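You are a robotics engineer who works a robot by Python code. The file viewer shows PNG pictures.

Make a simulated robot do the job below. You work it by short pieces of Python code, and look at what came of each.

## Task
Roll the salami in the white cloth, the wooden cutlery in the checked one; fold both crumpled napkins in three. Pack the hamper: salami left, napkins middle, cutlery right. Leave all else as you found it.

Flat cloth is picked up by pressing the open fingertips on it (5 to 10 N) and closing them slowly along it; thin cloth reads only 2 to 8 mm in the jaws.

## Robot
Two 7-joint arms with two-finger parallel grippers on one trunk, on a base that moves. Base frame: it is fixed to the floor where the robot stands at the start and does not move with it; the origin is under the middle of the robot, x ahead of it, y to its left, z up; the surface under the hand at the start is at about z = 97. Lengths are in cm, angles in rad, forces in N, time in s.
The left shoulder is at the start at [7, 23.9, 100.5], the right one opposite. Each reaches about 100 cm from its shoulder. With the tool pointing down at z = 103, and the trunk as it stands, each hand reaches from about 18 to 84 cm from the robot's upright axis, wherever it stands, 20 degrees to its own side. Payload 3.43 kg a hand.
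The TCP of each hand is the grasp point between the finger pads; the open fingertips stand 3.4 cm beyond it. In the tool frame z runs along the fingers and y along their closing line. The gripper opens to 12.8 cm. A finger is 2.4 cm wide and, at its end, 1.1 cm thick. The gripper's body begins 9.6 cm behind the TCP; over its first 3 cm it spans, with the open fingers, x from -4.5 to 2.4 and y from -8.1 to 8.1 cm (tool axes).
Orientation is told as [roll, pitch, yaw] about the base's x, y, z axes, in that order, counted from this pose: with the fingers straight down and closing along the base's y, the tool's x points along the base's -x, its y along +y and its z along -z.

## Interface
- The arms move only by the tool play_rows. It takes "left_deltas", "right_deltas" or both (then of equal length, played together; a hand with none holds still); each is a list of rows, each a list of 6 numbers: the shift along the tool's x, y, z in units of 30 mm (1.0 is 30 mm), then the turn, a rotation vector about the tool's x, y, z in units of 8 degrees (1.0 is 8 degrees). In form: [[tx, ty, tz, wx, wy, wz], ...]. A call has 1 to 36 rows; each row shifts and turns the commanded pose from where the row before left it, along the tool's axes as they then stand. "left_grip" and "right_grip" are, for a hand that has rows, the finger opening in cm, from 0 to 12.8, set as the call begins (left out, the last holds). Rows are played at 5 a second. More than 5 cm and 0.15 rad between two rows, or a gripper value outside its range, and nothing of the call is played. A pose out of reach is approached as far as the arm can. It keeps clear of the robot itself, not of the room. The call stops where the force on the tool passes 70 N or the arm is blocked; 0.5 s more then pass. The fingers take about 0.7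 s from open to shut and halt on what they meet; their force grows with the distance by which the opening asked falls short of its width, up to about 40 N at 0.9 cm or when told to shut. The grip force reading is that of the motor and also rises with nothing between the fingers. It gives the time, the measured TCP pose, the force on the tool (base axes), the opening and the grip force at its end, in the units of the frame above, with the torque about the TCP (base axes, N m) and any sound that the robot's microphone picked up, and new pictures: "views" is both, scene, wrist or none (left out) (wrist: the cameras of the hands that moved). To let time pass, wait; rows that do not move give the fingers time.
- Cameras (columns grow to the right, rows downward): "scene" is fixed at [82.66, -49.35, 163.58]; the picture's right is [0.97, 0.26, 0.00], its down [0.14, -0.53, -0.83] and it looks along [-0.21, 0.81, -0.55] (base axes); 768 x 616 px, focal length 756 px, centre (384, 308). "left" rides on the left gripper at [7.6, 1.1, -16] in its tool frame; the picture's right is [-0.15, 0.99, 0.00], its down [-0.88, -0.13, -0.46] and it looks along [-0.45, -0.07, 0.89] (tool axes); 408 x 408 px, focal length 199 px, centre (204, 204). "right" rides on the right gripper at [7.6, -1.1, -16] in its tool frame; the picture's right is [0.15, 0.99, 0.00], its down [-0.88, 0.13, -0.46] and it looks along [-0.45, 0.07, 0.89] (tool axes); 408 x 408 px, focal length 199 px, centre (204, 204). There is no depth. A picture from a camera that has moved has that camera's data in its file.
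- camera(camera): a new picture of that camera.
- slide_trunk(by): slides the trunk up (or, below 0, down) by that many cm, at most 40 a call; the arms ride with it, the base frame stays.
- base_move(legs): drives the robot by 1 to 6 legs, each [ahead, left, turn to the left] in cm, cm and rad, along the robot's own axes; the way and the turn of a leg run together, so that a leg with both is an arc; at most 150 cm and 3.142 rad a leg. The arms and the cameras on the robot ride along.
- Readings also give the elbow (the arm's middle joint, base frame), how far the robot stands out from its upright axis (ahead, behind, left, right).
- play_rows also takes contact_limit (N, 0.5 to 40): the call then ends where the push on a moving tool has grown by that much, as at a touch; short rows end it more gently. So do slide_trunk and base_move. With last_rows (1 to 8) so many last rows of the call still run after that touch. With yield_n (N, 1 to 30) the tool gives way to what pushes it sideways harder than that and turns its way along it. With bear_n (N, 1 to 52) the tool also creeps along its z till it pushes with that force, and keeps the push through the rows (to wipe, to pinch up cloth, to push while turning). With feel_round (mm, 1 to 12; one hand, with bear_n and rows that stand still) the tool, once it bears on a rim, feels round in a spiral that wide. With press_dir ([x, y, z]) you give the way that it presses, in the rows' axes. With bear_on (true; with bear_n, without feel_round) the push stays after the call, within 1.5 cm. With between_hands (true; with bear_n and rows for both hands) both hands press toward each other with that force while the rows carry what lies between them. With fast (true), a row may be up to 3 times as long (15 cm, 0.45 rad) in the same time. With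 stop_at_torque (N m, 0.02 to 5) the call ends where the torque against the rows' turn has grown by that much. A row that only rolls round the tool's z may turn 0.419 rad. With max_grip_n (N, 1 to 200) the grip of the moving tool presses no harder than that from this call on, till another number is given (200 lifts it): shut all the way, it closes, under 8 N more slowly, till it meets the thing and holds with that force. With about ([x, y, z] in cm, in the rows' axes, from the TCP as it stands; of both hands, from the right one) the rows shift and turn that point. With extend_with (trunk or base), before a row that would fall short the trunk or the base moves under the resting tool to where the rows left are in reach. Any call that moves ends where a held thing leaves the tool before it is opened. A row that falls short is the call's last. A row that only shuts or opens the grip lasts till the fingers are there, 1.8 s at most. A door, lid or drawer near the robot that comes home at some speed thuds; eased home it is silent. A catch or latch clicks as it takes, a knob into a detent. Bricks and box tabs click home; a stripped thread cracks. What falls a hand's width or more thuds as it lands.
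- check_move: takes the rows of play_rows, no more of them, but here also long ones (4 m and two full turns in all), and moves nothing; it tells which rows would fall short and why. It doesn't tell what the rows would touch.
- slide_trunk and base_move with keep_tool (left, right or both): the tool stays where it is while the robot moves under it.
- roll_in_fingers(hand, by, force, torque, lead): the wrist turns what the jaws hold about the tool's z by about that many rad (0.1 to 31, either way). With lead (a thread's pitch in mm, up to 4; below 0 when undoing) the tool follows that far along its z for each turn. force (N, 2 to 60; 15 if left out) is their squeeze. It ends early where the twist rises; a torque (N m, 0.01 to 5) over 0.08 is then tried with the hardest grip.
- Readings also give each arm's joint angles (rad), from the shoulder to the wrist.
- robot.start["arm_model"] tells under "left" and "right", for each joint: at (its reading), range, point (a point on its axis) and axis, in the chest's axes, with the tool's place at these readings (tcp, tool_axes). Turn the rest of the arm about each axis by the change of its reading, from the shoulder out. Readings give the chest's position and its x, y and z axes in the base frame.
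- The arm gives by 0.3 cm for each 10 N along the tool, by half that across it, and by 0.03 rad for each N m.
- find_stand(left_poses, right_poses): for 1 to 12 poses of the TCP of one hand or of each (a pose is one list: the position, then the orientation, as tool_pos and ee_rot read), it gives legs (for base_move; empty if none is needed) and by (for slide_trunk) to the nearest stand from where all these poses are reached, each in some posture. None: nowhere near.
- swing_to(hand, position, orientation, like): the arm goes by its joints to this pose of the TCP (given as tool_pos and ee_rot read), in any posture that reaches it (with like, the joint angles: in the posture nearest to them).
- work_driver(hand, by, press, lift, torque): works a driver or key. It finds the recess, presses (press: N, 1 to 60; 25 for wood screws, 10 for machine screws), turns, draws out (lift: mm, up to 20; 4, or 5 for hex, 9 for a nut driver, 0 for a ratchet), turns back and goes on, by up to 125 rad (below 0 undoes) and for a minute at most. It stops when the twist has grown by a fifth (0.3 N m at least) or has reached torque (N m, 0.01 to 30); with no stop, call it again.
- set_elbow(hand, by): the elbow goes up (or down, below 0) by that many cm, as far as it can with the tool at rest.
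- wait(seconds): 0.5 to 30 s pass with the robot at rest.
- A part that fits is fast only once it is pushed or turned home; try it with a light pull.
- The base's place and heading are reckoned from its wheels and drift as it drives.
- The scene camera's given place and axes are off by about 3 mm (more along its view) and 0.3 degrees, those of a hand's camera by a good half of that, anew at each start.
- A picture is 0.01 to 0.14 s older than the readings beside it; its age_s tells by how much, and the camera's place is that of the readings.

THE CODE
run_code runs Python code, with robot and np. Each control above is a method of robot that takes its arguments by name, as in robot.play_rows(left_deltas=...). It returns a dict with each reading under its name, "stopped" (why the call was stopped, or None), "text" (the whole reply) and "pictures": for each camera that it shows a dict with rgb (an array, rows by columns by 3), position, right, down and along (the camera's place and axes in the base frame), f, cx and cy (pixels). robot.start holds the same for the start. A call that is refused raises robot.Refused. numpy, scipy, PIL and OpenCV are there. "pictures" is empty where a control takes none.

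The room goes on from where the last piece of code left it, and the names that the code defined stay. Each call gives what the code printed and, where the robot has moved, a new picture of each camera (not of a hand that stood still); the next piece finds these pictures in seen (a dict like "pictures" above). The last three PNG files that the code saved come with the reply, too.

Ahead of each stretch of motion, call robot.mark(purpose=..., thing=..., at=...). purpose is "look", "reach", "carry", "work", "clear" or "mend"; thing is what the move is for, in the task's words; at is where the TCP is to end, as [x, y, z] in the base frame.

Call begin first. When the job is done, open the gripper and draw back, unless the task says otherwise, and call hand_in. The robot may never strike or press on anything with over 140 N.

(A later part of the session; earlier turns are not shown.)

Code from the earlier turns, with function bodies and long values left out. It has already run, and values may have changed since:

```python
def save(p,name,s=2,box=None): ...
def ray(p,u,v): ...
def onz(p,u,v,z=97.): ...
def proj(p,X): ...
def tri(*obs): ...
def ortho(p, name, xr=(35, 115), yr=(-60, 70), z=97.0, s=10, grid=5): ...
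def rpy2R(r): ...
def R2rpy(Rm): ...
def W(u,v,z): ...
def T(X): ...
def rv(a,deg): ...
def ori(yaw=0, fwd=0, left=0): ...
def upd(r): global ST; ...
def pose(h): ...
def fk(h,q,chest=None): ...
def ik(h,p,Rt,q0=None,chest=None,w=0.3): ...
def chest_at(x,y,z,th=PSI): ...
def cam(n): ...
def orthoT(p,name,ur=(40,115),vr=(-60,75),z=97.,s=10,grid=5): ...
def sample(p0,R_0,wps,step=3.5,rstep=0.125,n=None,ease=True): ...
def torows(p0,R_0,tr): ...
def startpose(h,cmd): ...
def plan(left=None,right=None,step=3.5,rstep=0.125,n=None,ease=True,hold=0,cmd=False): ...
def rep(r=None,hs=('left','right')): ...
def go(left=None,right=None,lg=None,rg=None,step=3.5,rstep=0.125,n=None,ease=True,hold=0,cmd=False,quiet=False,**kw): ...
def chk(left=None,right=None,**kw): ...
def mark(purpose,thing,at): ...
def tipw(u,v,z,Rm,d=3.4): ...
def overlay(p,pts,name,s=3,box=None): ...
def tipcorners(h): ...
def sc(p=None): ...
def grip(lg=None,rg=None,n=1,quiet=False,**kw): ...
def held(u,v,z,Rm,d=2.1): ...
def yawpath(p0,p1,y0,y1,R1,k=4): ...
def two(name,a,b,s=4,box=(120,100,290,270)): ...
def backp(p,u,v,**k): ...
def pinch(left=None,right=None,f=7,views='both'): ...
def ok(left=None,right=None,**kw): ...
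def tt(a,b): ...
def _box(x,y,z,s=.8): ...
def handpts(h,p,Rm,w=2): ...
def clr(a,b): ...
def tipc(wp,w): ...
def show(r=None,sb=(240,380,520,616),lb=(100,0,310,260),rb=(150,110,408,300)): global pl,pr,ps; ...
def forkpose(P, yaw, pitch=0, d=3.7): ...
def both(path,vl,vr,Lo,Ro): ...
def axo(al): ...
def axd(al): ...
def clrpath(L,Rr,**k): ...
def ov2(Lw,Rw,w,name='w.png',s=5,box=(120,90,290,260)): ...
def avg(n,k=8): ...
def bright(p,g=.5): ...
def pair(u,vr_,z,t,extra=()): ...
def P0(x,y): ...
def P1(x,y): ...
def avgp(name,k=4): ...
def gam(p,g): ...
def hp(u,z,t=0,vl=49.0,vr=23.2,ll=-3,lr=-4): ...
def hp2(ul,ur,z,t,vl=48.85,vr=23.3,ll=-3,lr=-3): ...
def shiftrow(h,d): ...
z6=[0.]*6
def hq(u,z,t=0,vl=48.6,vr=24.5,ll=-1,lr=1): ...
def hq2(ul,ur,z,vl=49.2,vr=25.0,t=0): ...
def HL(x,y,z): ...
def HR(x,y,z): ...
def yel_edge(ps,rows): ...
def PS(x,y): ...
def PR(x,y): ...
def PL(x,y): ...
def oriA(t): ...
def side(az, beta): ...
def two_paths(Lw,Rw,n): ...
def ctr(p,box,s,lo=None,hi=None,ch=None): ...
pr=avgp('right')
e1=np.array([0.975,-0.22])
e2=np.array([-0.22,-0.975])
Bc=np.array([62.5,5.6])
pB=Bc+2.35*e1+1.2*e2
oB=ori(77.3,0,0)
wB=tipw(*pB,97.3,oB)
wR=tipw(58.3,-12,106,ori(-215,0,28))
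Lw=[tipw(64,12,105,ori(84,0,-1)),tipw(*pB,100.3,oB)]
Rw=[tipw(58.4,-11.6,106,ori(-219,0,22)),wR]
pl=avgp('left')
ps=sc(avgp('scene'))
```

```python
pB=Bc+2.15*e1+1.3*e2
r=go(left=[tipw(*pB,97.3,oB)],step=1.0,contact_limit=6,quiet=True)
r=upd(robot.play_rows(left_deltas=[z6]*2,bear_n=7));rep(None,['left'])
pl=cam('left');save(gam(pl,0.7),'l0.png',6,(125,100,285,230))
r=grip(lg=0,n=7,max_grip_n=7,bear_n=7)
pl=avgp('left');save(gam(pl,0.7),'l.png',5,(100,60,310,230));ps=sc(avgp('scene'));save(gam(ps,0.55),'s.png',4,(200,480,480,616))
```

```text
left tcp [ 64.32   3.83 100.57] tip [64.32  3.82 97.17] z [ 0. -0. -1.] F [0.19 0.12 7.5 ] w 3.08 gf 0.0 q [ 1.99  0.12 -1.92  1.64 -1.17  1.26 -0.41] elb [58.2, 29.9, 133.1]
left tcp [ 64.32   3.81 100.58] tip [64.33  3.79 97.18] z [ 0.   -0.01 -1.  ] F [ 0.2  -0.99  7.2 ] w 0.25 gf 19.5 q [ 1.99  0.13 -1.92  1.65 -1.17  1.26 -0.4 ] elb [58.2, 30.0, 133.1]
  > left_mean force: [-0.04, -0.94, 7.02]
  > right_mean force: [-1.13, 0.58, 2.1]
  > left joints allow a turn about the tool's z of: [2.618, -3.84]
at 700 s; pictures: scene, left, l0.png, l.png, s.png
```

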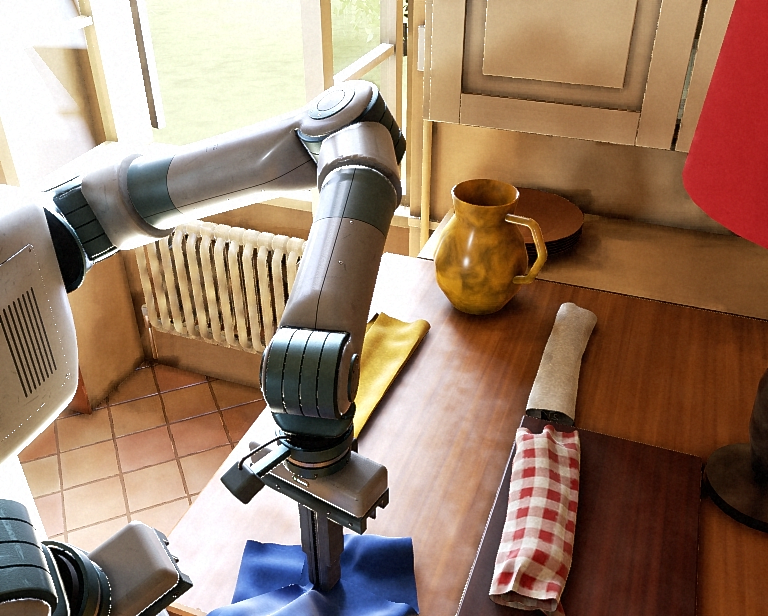

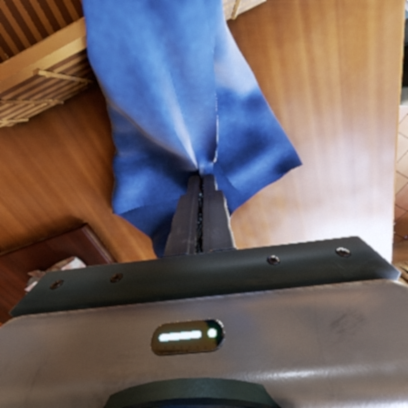

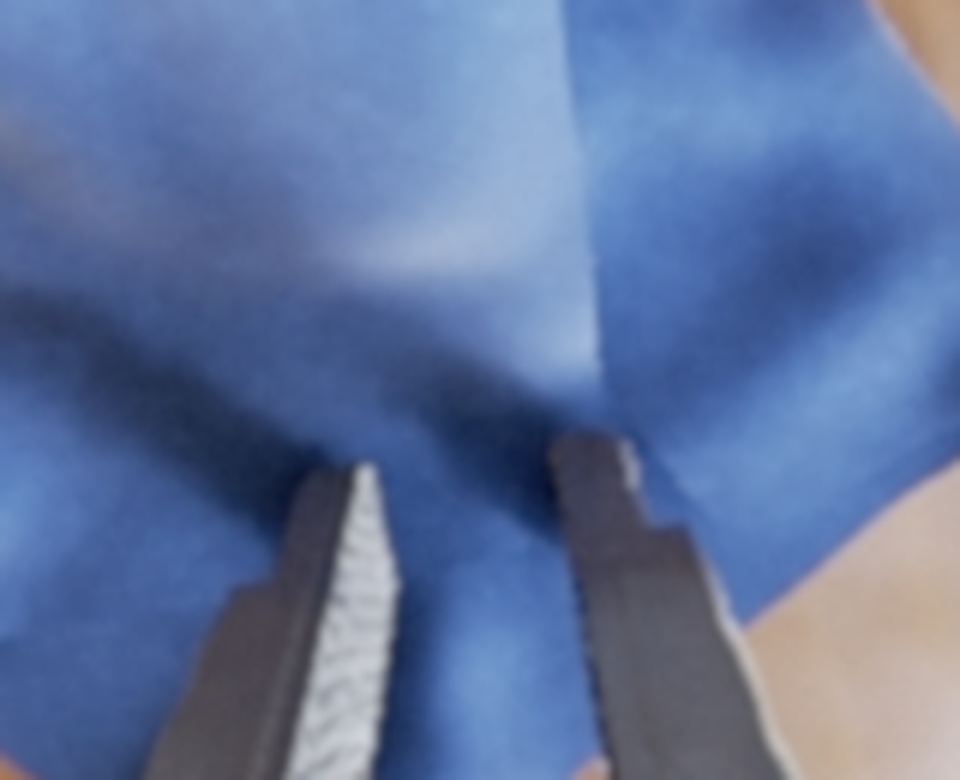

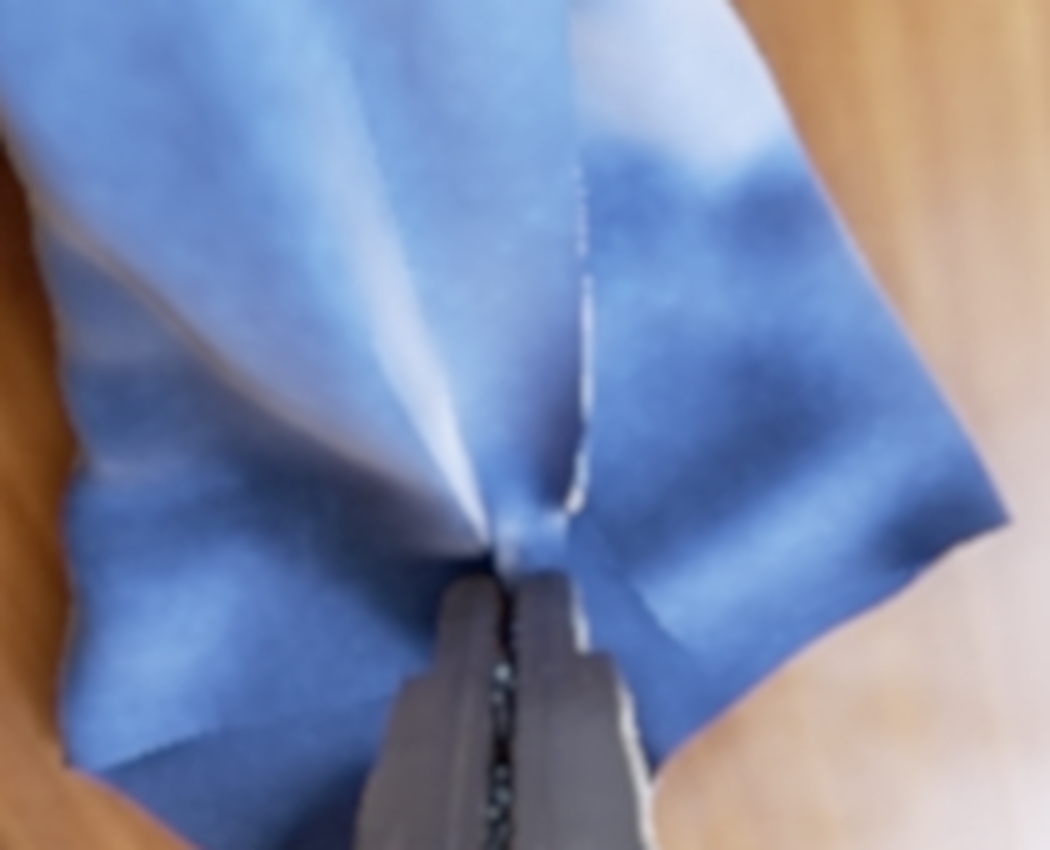

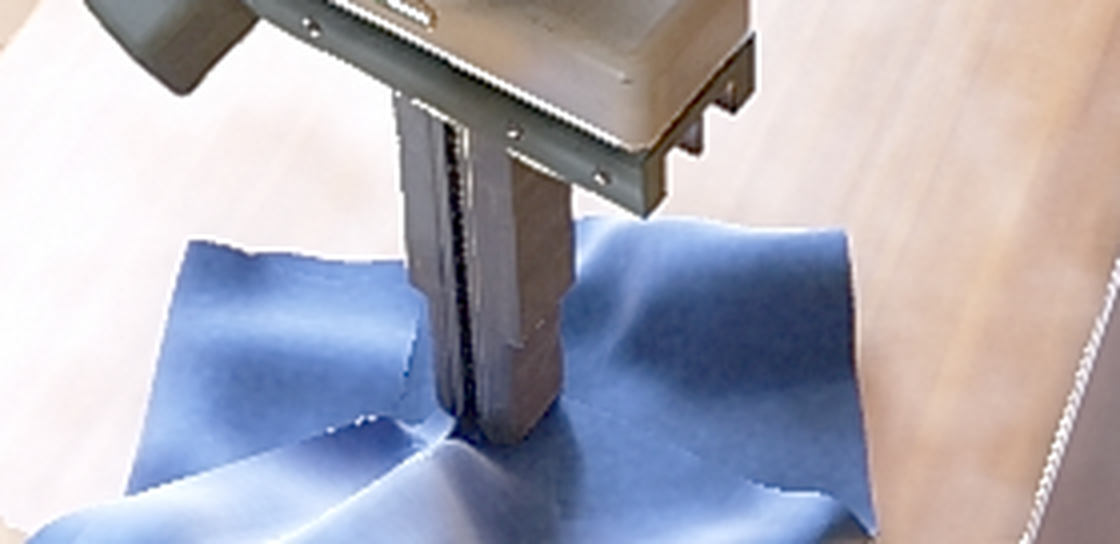

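```python
Lw=[tipw(63,7,105,ori(78,0,-1))];Rw=[tipw(58,-11.5,109,ori(-205,0,22))]
print(clr(Lw[0],Rw[0]))
mark('work','blue napkin',Lw[0][0])
if ok(Lw,Rw):
    r=go(left=Lw,right=Rw,lg=0,max_grip_n=20,step=2.2)
pl=avgp('left');pr=avgp('right');ps=sc(avgp('scene'))
save(gam(ps,0.55),'s.png',4,(180,420,480,616));save(gam(pr,0.7),'r.png',5,(40,60,260,240))
```

```text
5.498468082729886
rows 6 t 701.8
left tcp [ 62.99   7.03 108.13] tip [ 62.97   7.01 104.73] z [-0.01 -0.01 -1.  ] F [ 0.33 -0.27 -0.3 ] w 0.25 gf 19.2 q [ 2.09  0.21 -1.84  1.69 -1.08  1.37 -0.43] elb [56.3, 33.9, 136.9]
right tcp [ 57.94 -12.73 112.16] tip [ 57.94 -11.47 109.  ] z [ 0.    0.37 -0.93] F [-0.99 -0.2   1.3 ] w 0.22 gf 19.2 q [ 2.31  0.95 -2.03  2.04 -0.92  1.23  1.38] elb [31.4, -51.1, 134.0]
  > left joints allow a turn about the tool's z of: [2.618, -4.014]
  > right joints allow a turn about the tool's z of: [1.92, -4.538]
at 702 s; pictures: scene, right, left, s.png, r.png
```

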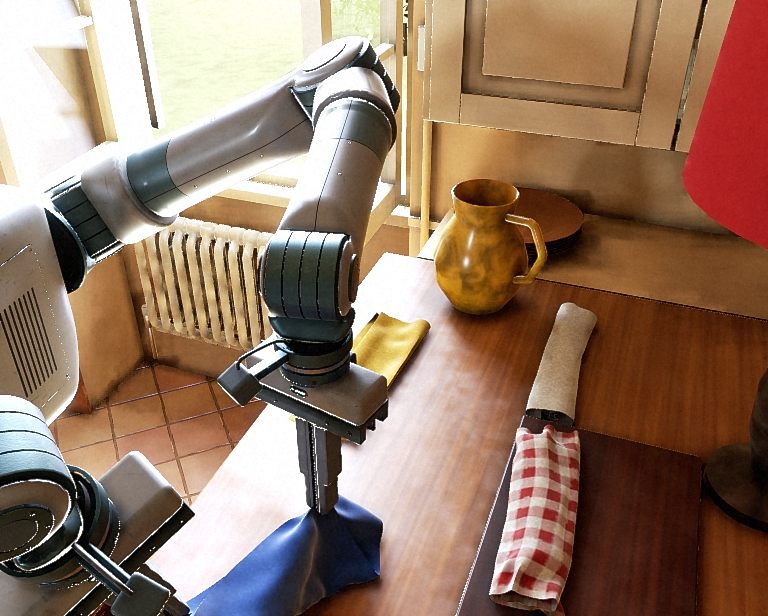

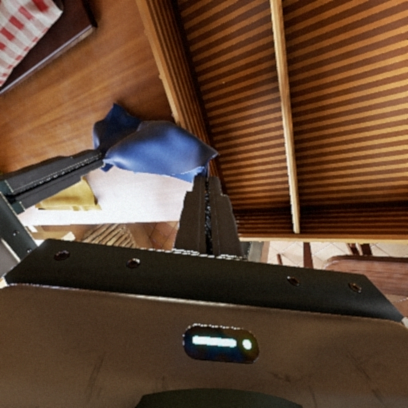

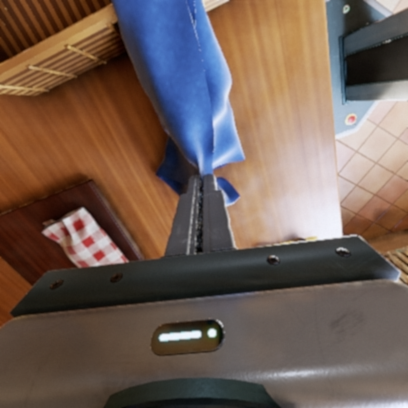

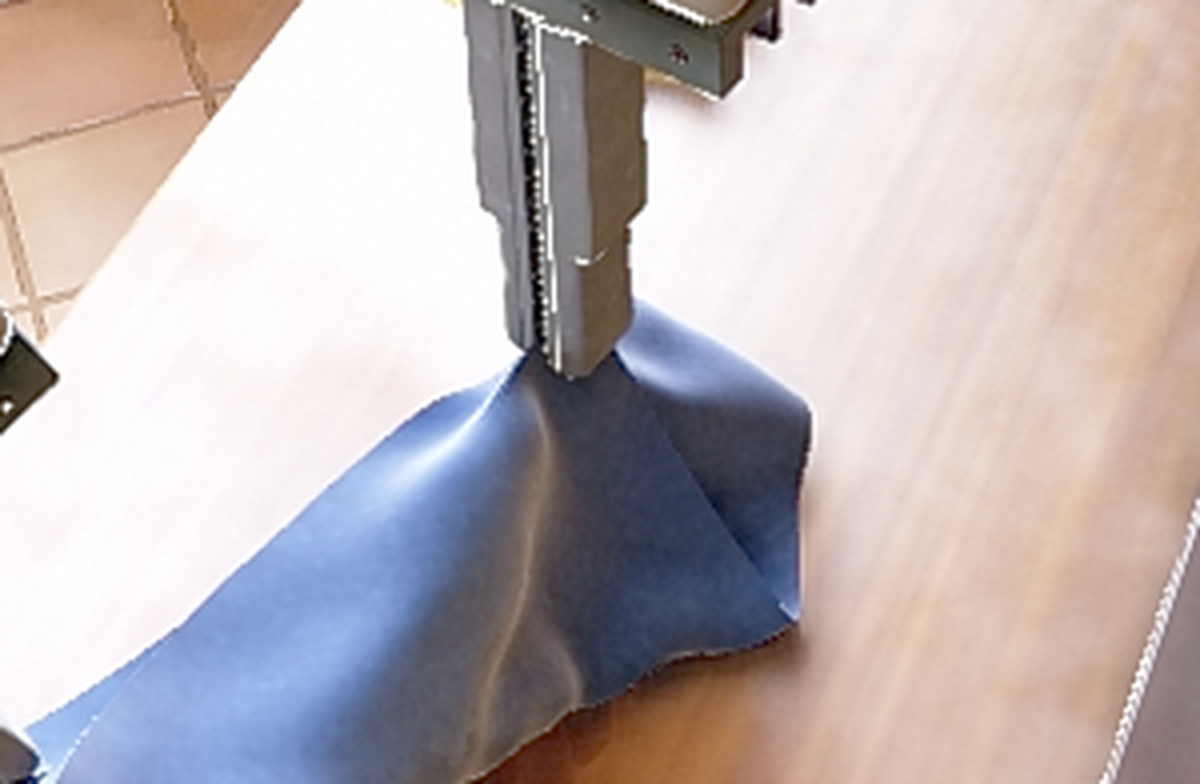

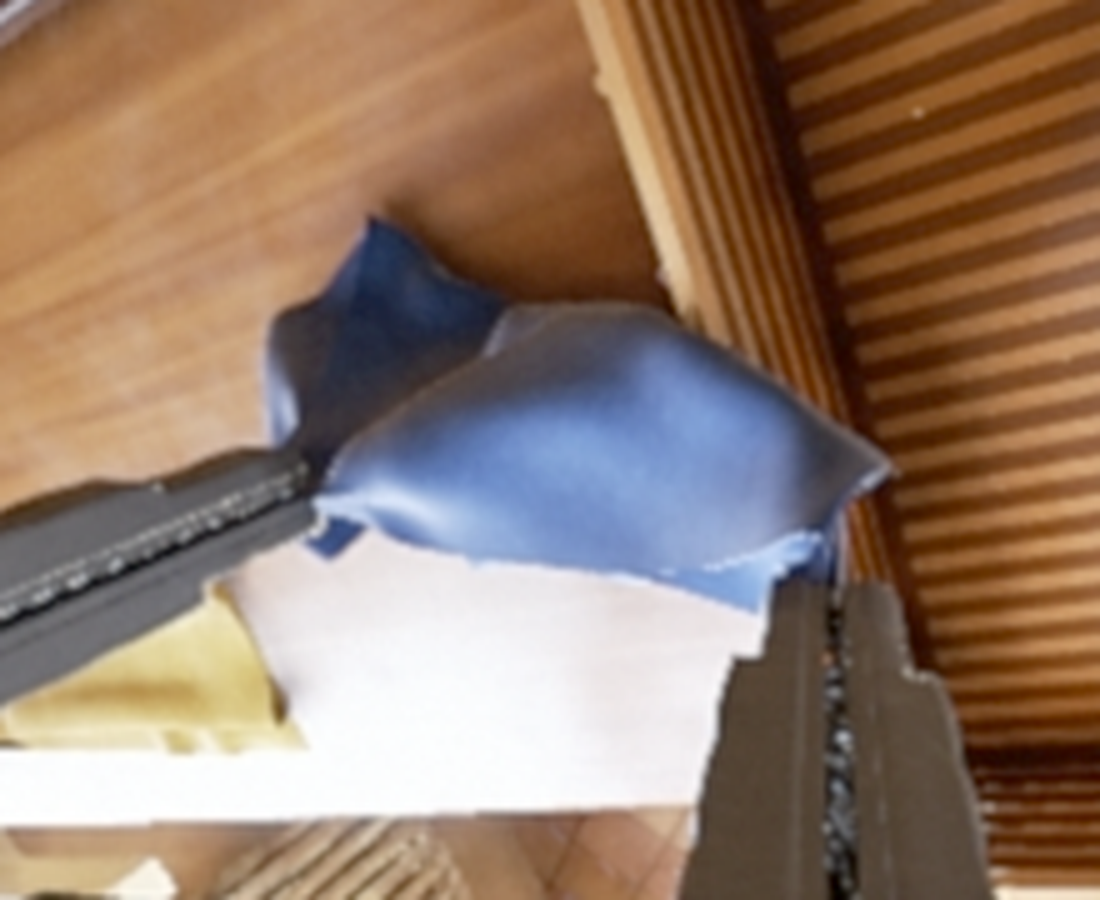

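```python
A_=np.array([57.94,-11.47,109.0]);dr=np.array([0.1,0.81,0.58]);dr/=np.linalg.norm(dr)
oLp=ori(84,0,-15)
w1=tipw(*(A_+dr*19.5),oLp);w2=tipw(*(A_+dr*24),oLp)
print(clr(w1,pose('right')),clr(tipw(62,6,113,ori(81,0,-8)),pose('right')))
mark('mend','blue napkin',w2[0])
if ok([w1,w2]):
    go(left=[w1],step=3,quiet=True)
    r=go(left=[w2],lg=0,max_grip_n=8,n=10,ease=False,contact_limit=6)
    print(r['right_force'],np.linalg.norm(T(pose('left')[0]+pose('left')[1][:,2]*3.4)-A_))
pl=cam('left');pr=cam('right');ps=sc(cam('scene'))
save(gam(ps,0.55),'s.png',3.5,(100,330,440,616));save(gam(pr,0.7),'r.png',4,(0,40,260,260))
```

```text
11.492964441520693 8.437999720021757
rows 10 t 706.6
STOPPED stopped in row 10 (left hand): the force on the tool changed by as much as was asked; the commanded pose now lies on the row's line, as far along as the tool got
left tcp [ 60.28   8.43 125.86] tip [ 60.3    7.54 122.58] z [ 0.01 -0.26 -0.96] F [-0.8  -3.09 -1.8 ] w 0.24 gf 19.9 q [ 2.25  0.37 -1.65  1.62 -0.86  1.45 -0.4 ] elb [51.7, 40.7, 142.4]
  > left joints allow a turn about the tool's z of: [2.793, -4.014]
  > stopped in row 10 (left hand): the force on the tool changed by as much as was asked; the commanded pose now lies on the row's line, as far along as the tool got
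[-0.5, 2.7, 3.2] 23.477786803834864
at 707 s; pictures: scene, left, s.png, r.png
```

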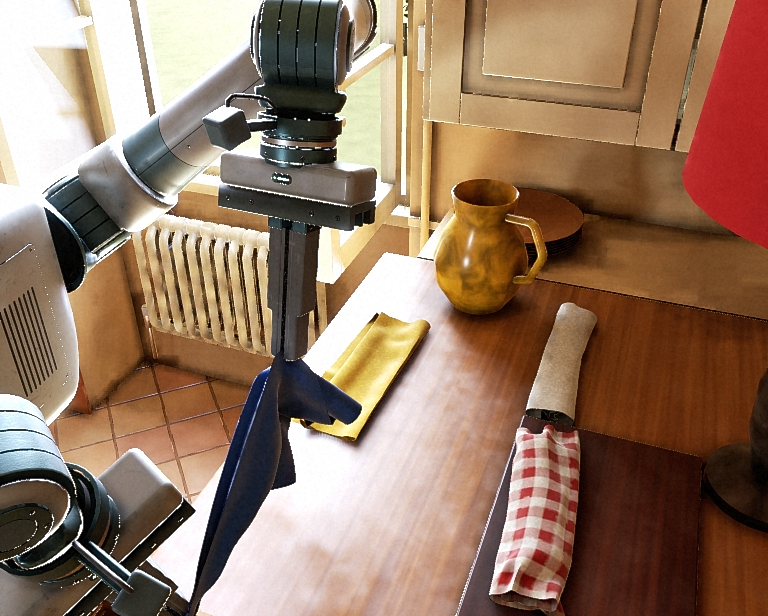

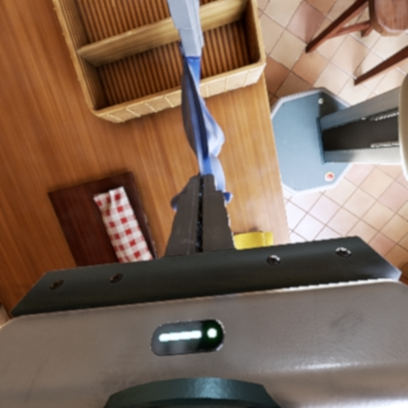

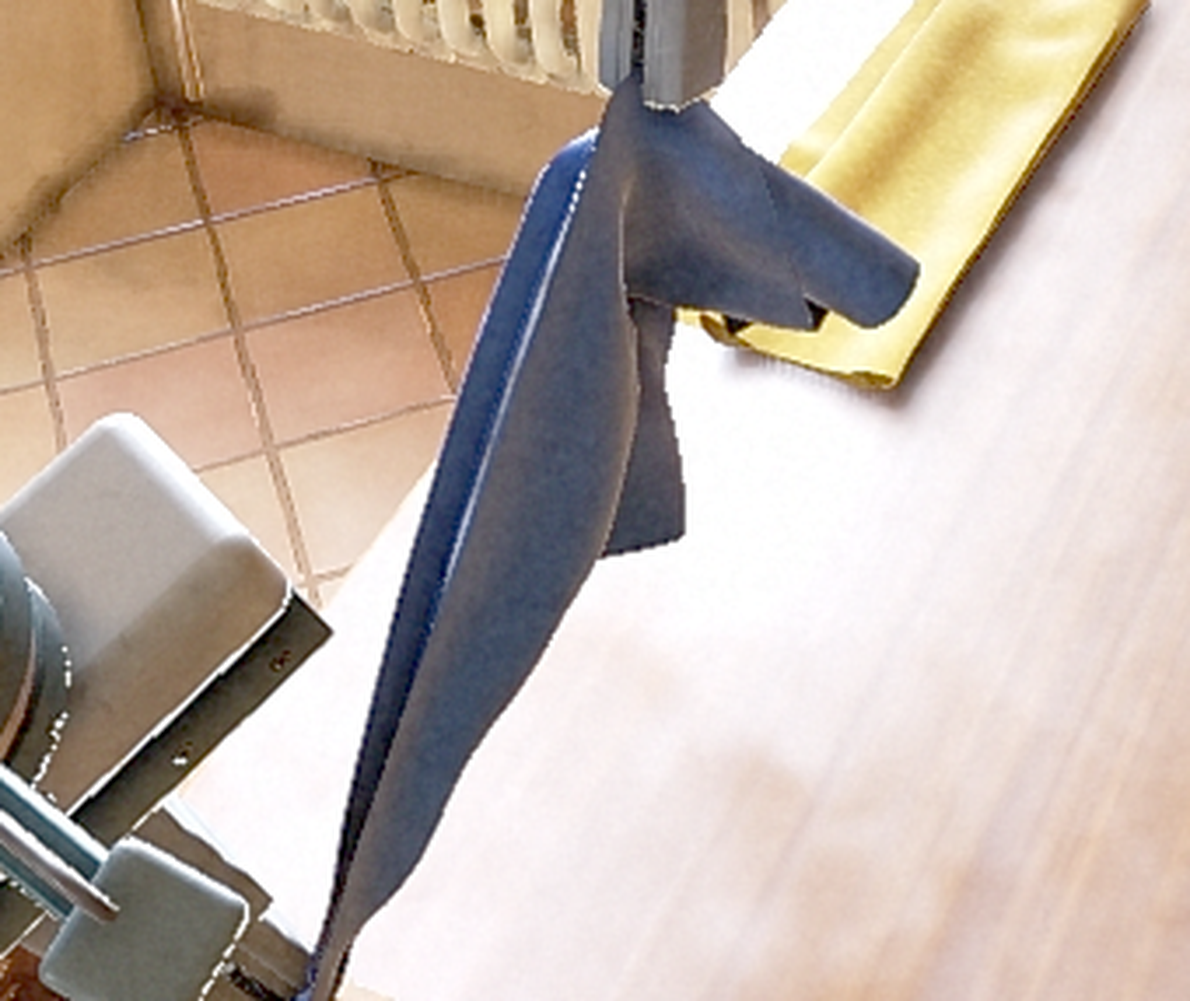

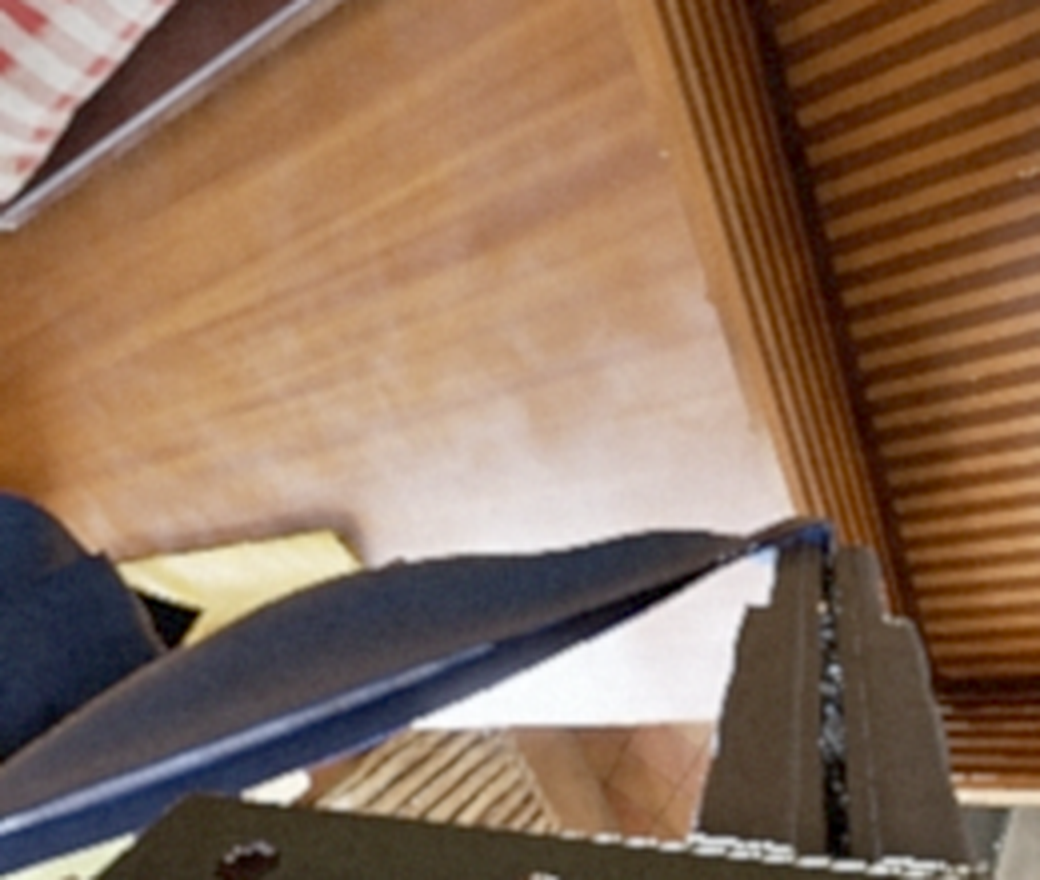

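```python
ps=sc(avgp('scene'));pl=avgp('left')
save(gam(ps,0.42),'s.png',8,(240,330,370,490));save(gam(pl,0.6),'l.png',7,(150,40,260,220))
r=upd(robot.wait(seconds=0.5));rep(r,['left','right'])
```

```text
left tcp [ 60.24   8.45 125.84] tip [ 60.26   7.55 122.56] z [ 0.01 -0.26 -0.96] F [-0.26 -3.44 -2.2 ] w 0.24 gf 19.6 q [ 2.25  0.37 -1.65  1.62 -0.86  1.45 -0.4 ] elb [51.7, 40.7, 142.4]
right tcp [ 57.99 -12.51 112.34] tip [ 58.   -11.22 109.2 ] z [ 0.    0.38 -0.92] F [-1.16  2.5   3.4 ] w 0.22 gf 18.9 q [ 2.31  0.95 -2.02  2.04 -0.92  1.22  1.37] elb [31.4, -51.2, 134.0]
  > left_mean force: [-0.59, -3.28, -2.2]
  > right_mean force: [-0.71, 2.39, 3.18]
at 708 s; pictures: scene, s.png, l.png
```

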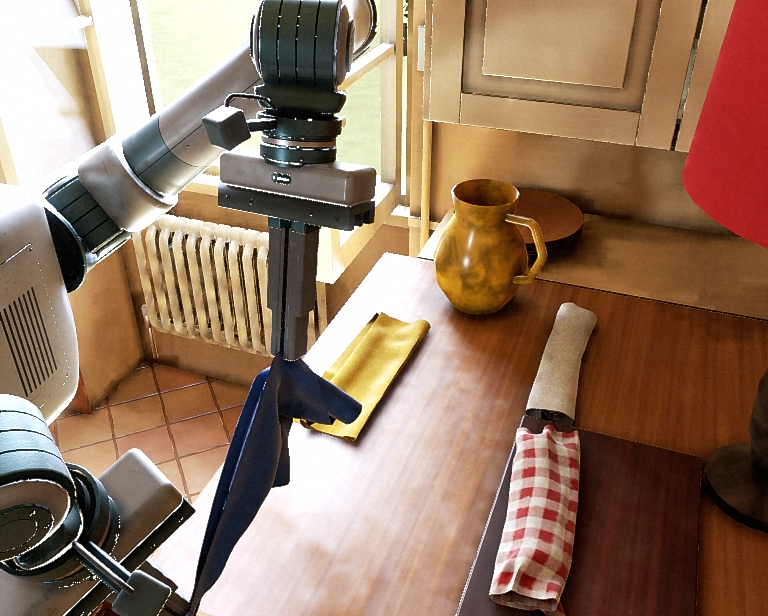

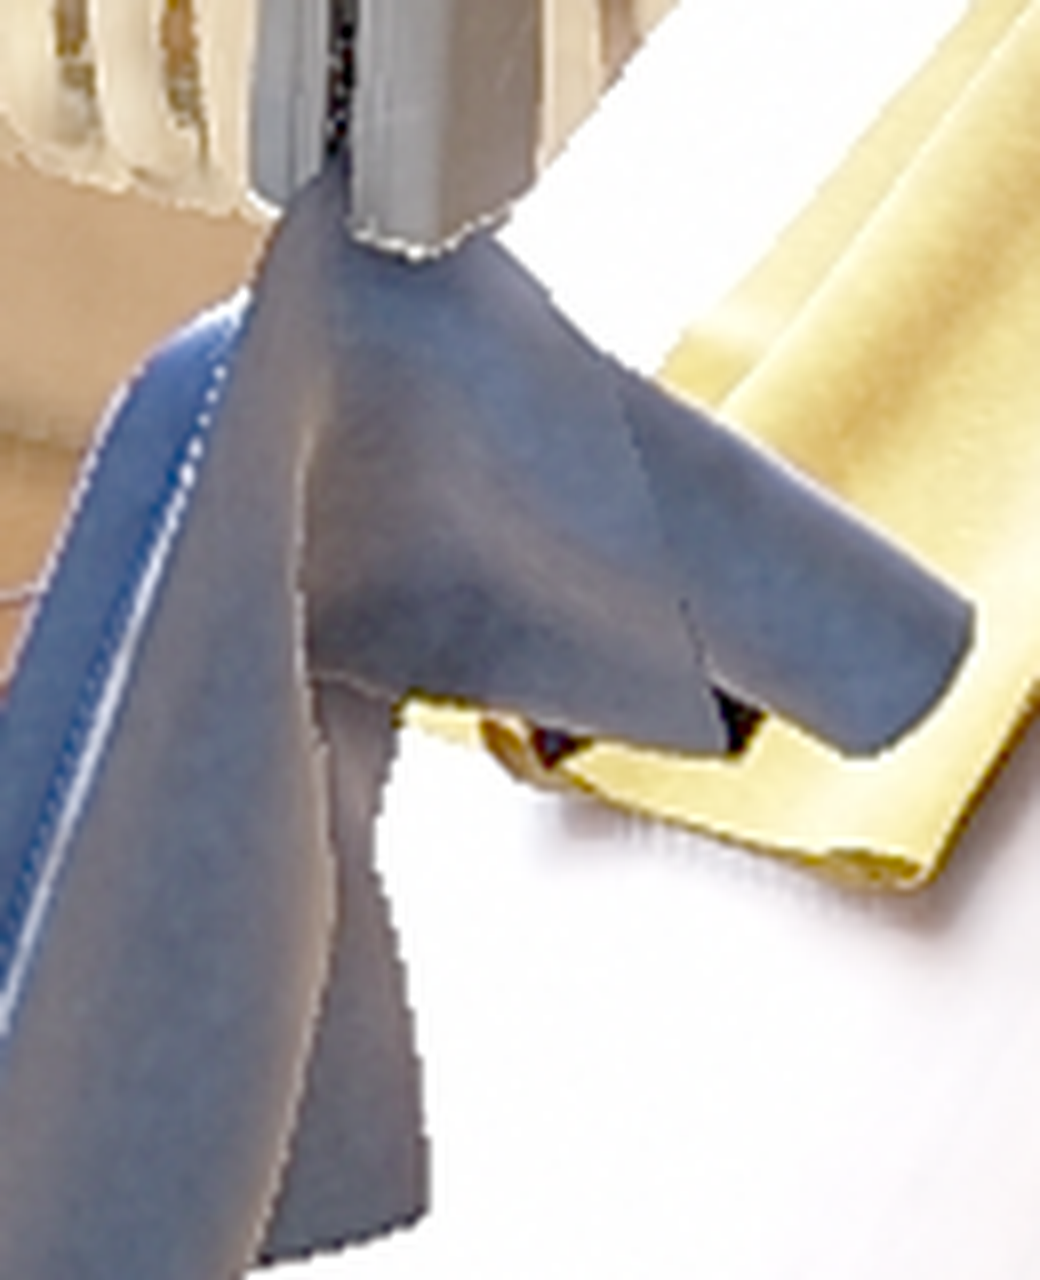

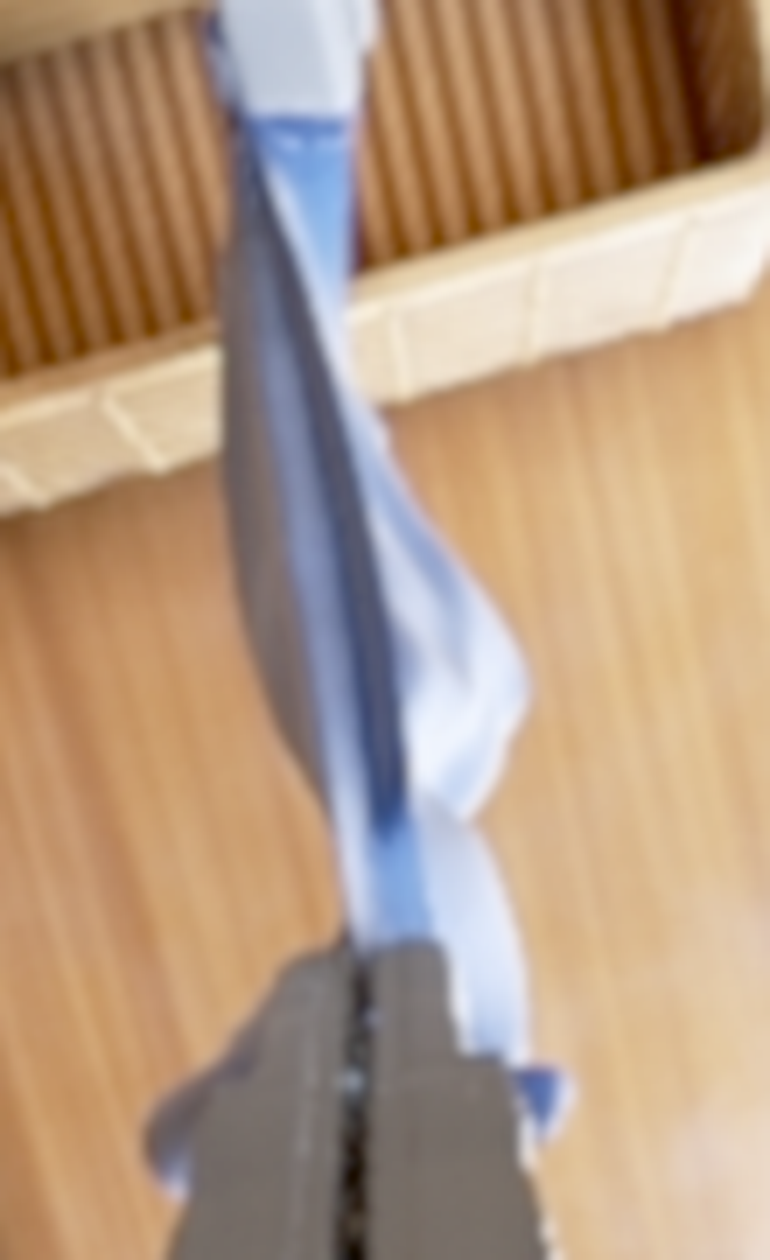

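```python
Rw=[tipw(58,-10.6,109.6,ori(-150,0,22)),tipw(58,-11.2,109.2,ori(-96,0,22))]
print([clr(pose('left'),w) for w in Rw])
if ok(None,Rw,rstep=0.14):
    r=go(right=Rw,rstep=0.14,hold=2)
r=grip(lg=0,n=3,max_grip_n=5)
ps=sc(avgp('scene'));pl=avgp('left')
save(gam(ps,0.5),'s.png',3.5,(100,330,440,616));save(gam(pl,0.6),'l.png',6,(150,20,260,220))
```

```text
[np.float64(14.516149911404586), np.float64(14.157291264711505)]
rows 18 t 712.1
right tcp [ 57.99 -12.55 112.31] tip [ 57.98 -11.3  109.15] z [-0.    0.37 -0.93] F [-0.85  0.42  1.9 ] w 0.22 gf 19.3 q [ 2.06  0.99 -1.69  2.04 -1.02  1.38 -0.41] elb [33.6, -52.2, 128.7]
  > left_mean force: [-0.04, -0.4, -0.04]
  > right_mean force: [-0.73, 0.29, 2.02]
  > right joints allow a turn about the tool's z of: [3.84, -2.618]
left tcp [ 60.23   8.49 125.93] tip [ 60.25   7.59 122.65] z [ 0.01 -0.26 -0.96] F [ 0.02 -0.2   0.  ] w 0.24 gf 19.5 q [ 2.25  0.37 -1.65  1.62 -0.86  1.45 -0.4 ] elb [51.7, 40.7, 142.5]
  > left_mean force: [-0.07, -0.4, -0.1]
  > right_mean force: [-0.81, 0.6, 1.94]
  > left joints allow a turn about the tool's z of: [2.793, -4.014]
at 713 s; pictures: scene, right, s.png, l.png
```

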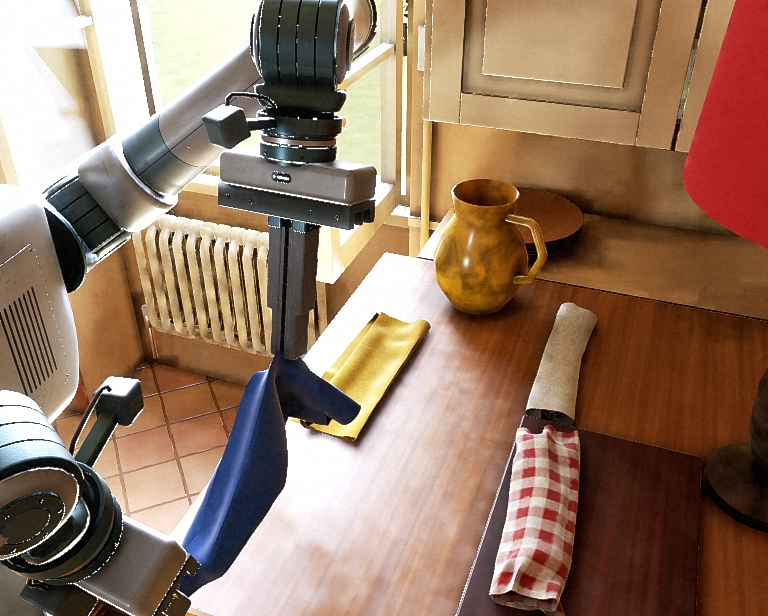

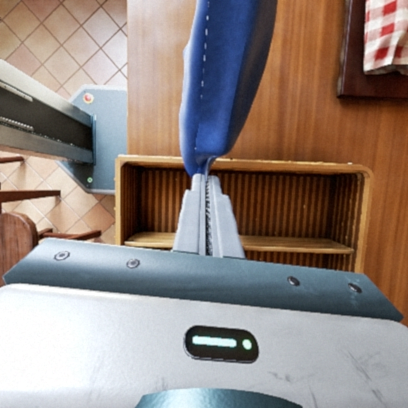

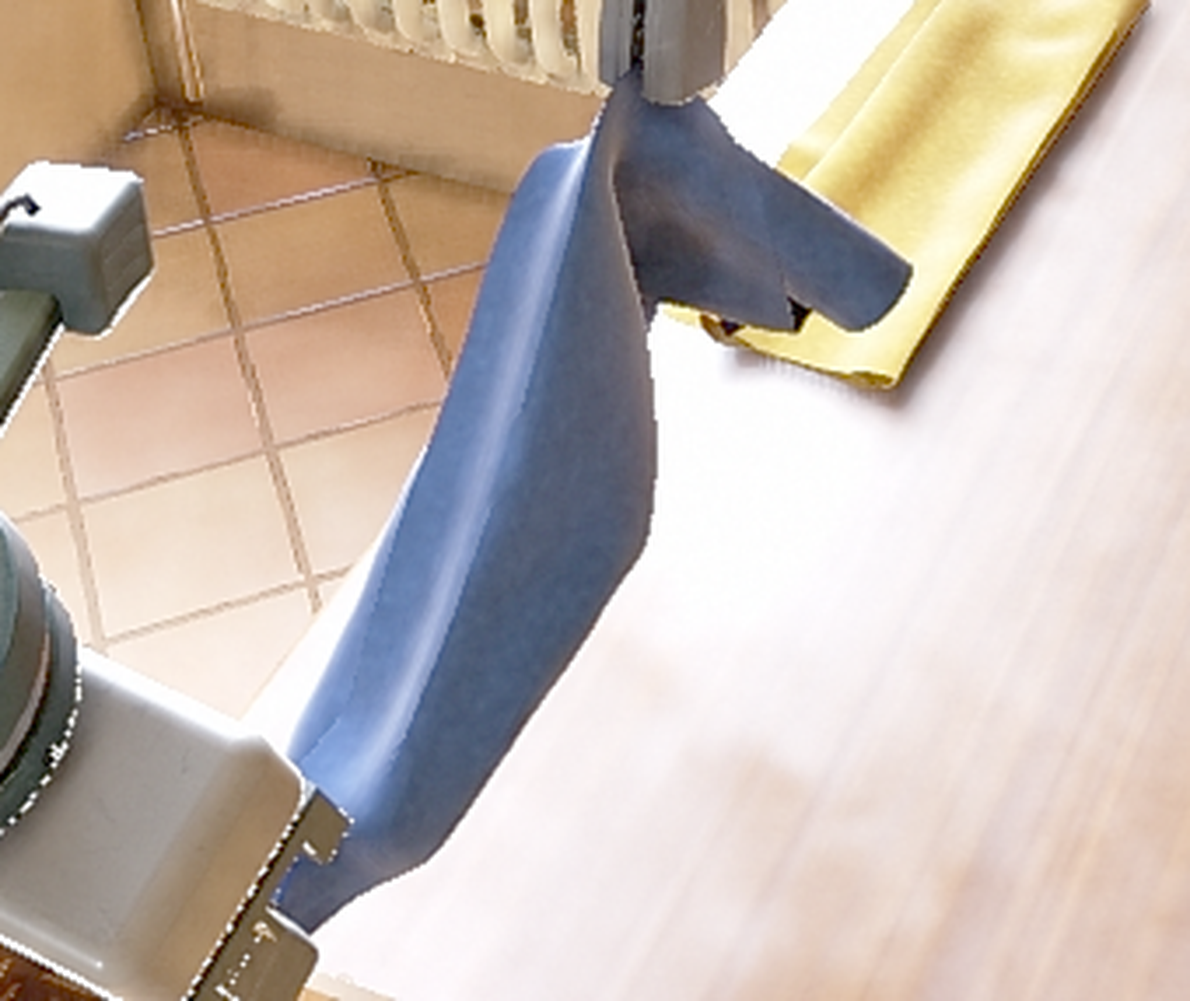

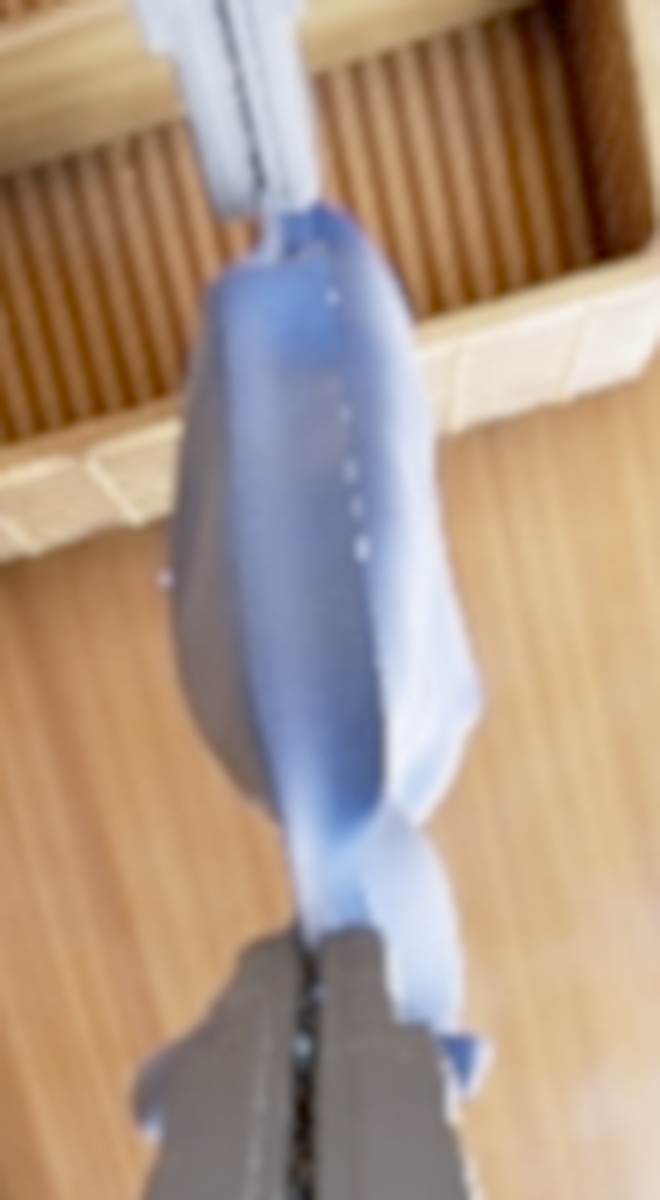

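```python
import inspect
ps=avgp('scene',3);pl=avgp('left',3);pr=avgp('right',3)
save(ps,'s.png',2)
two('lr.png',gam(pl,0.8),gam(pr,0.8),s=2,box=(0,0,408,408))
save(gam(ps,0.8),'s2.png',4,box=(120,250,480,616))
rep()
```

```text
left tcp [ 60.23   8.49 125.93] tip [ 60.25   7.59 122.65] z [ 0.01 -0.26 -0.96] F [ 0.02 -0.2   0.  ] w 0.24 gf 19.5 q [ 2.25  0.37 -1.65  1.62 -0.86  1.45 -0.4 ] elb [51.7, 40.7, 142.5]
right tcp [ 58.   -12.53 112.32] tip [ 57.98 -11.28 109.16] z [-0.    0.37 -0.93] F [-0.77  0.63  1.8 ] w 0.22 gf 19.0 q [ 2.06  0.99 -1.69  2.04 -1.02  1.38 -0.41] elb [33.6, -52.1, 128.7]
at 713 s; pictures: s.png, lr.png, s2.png
```

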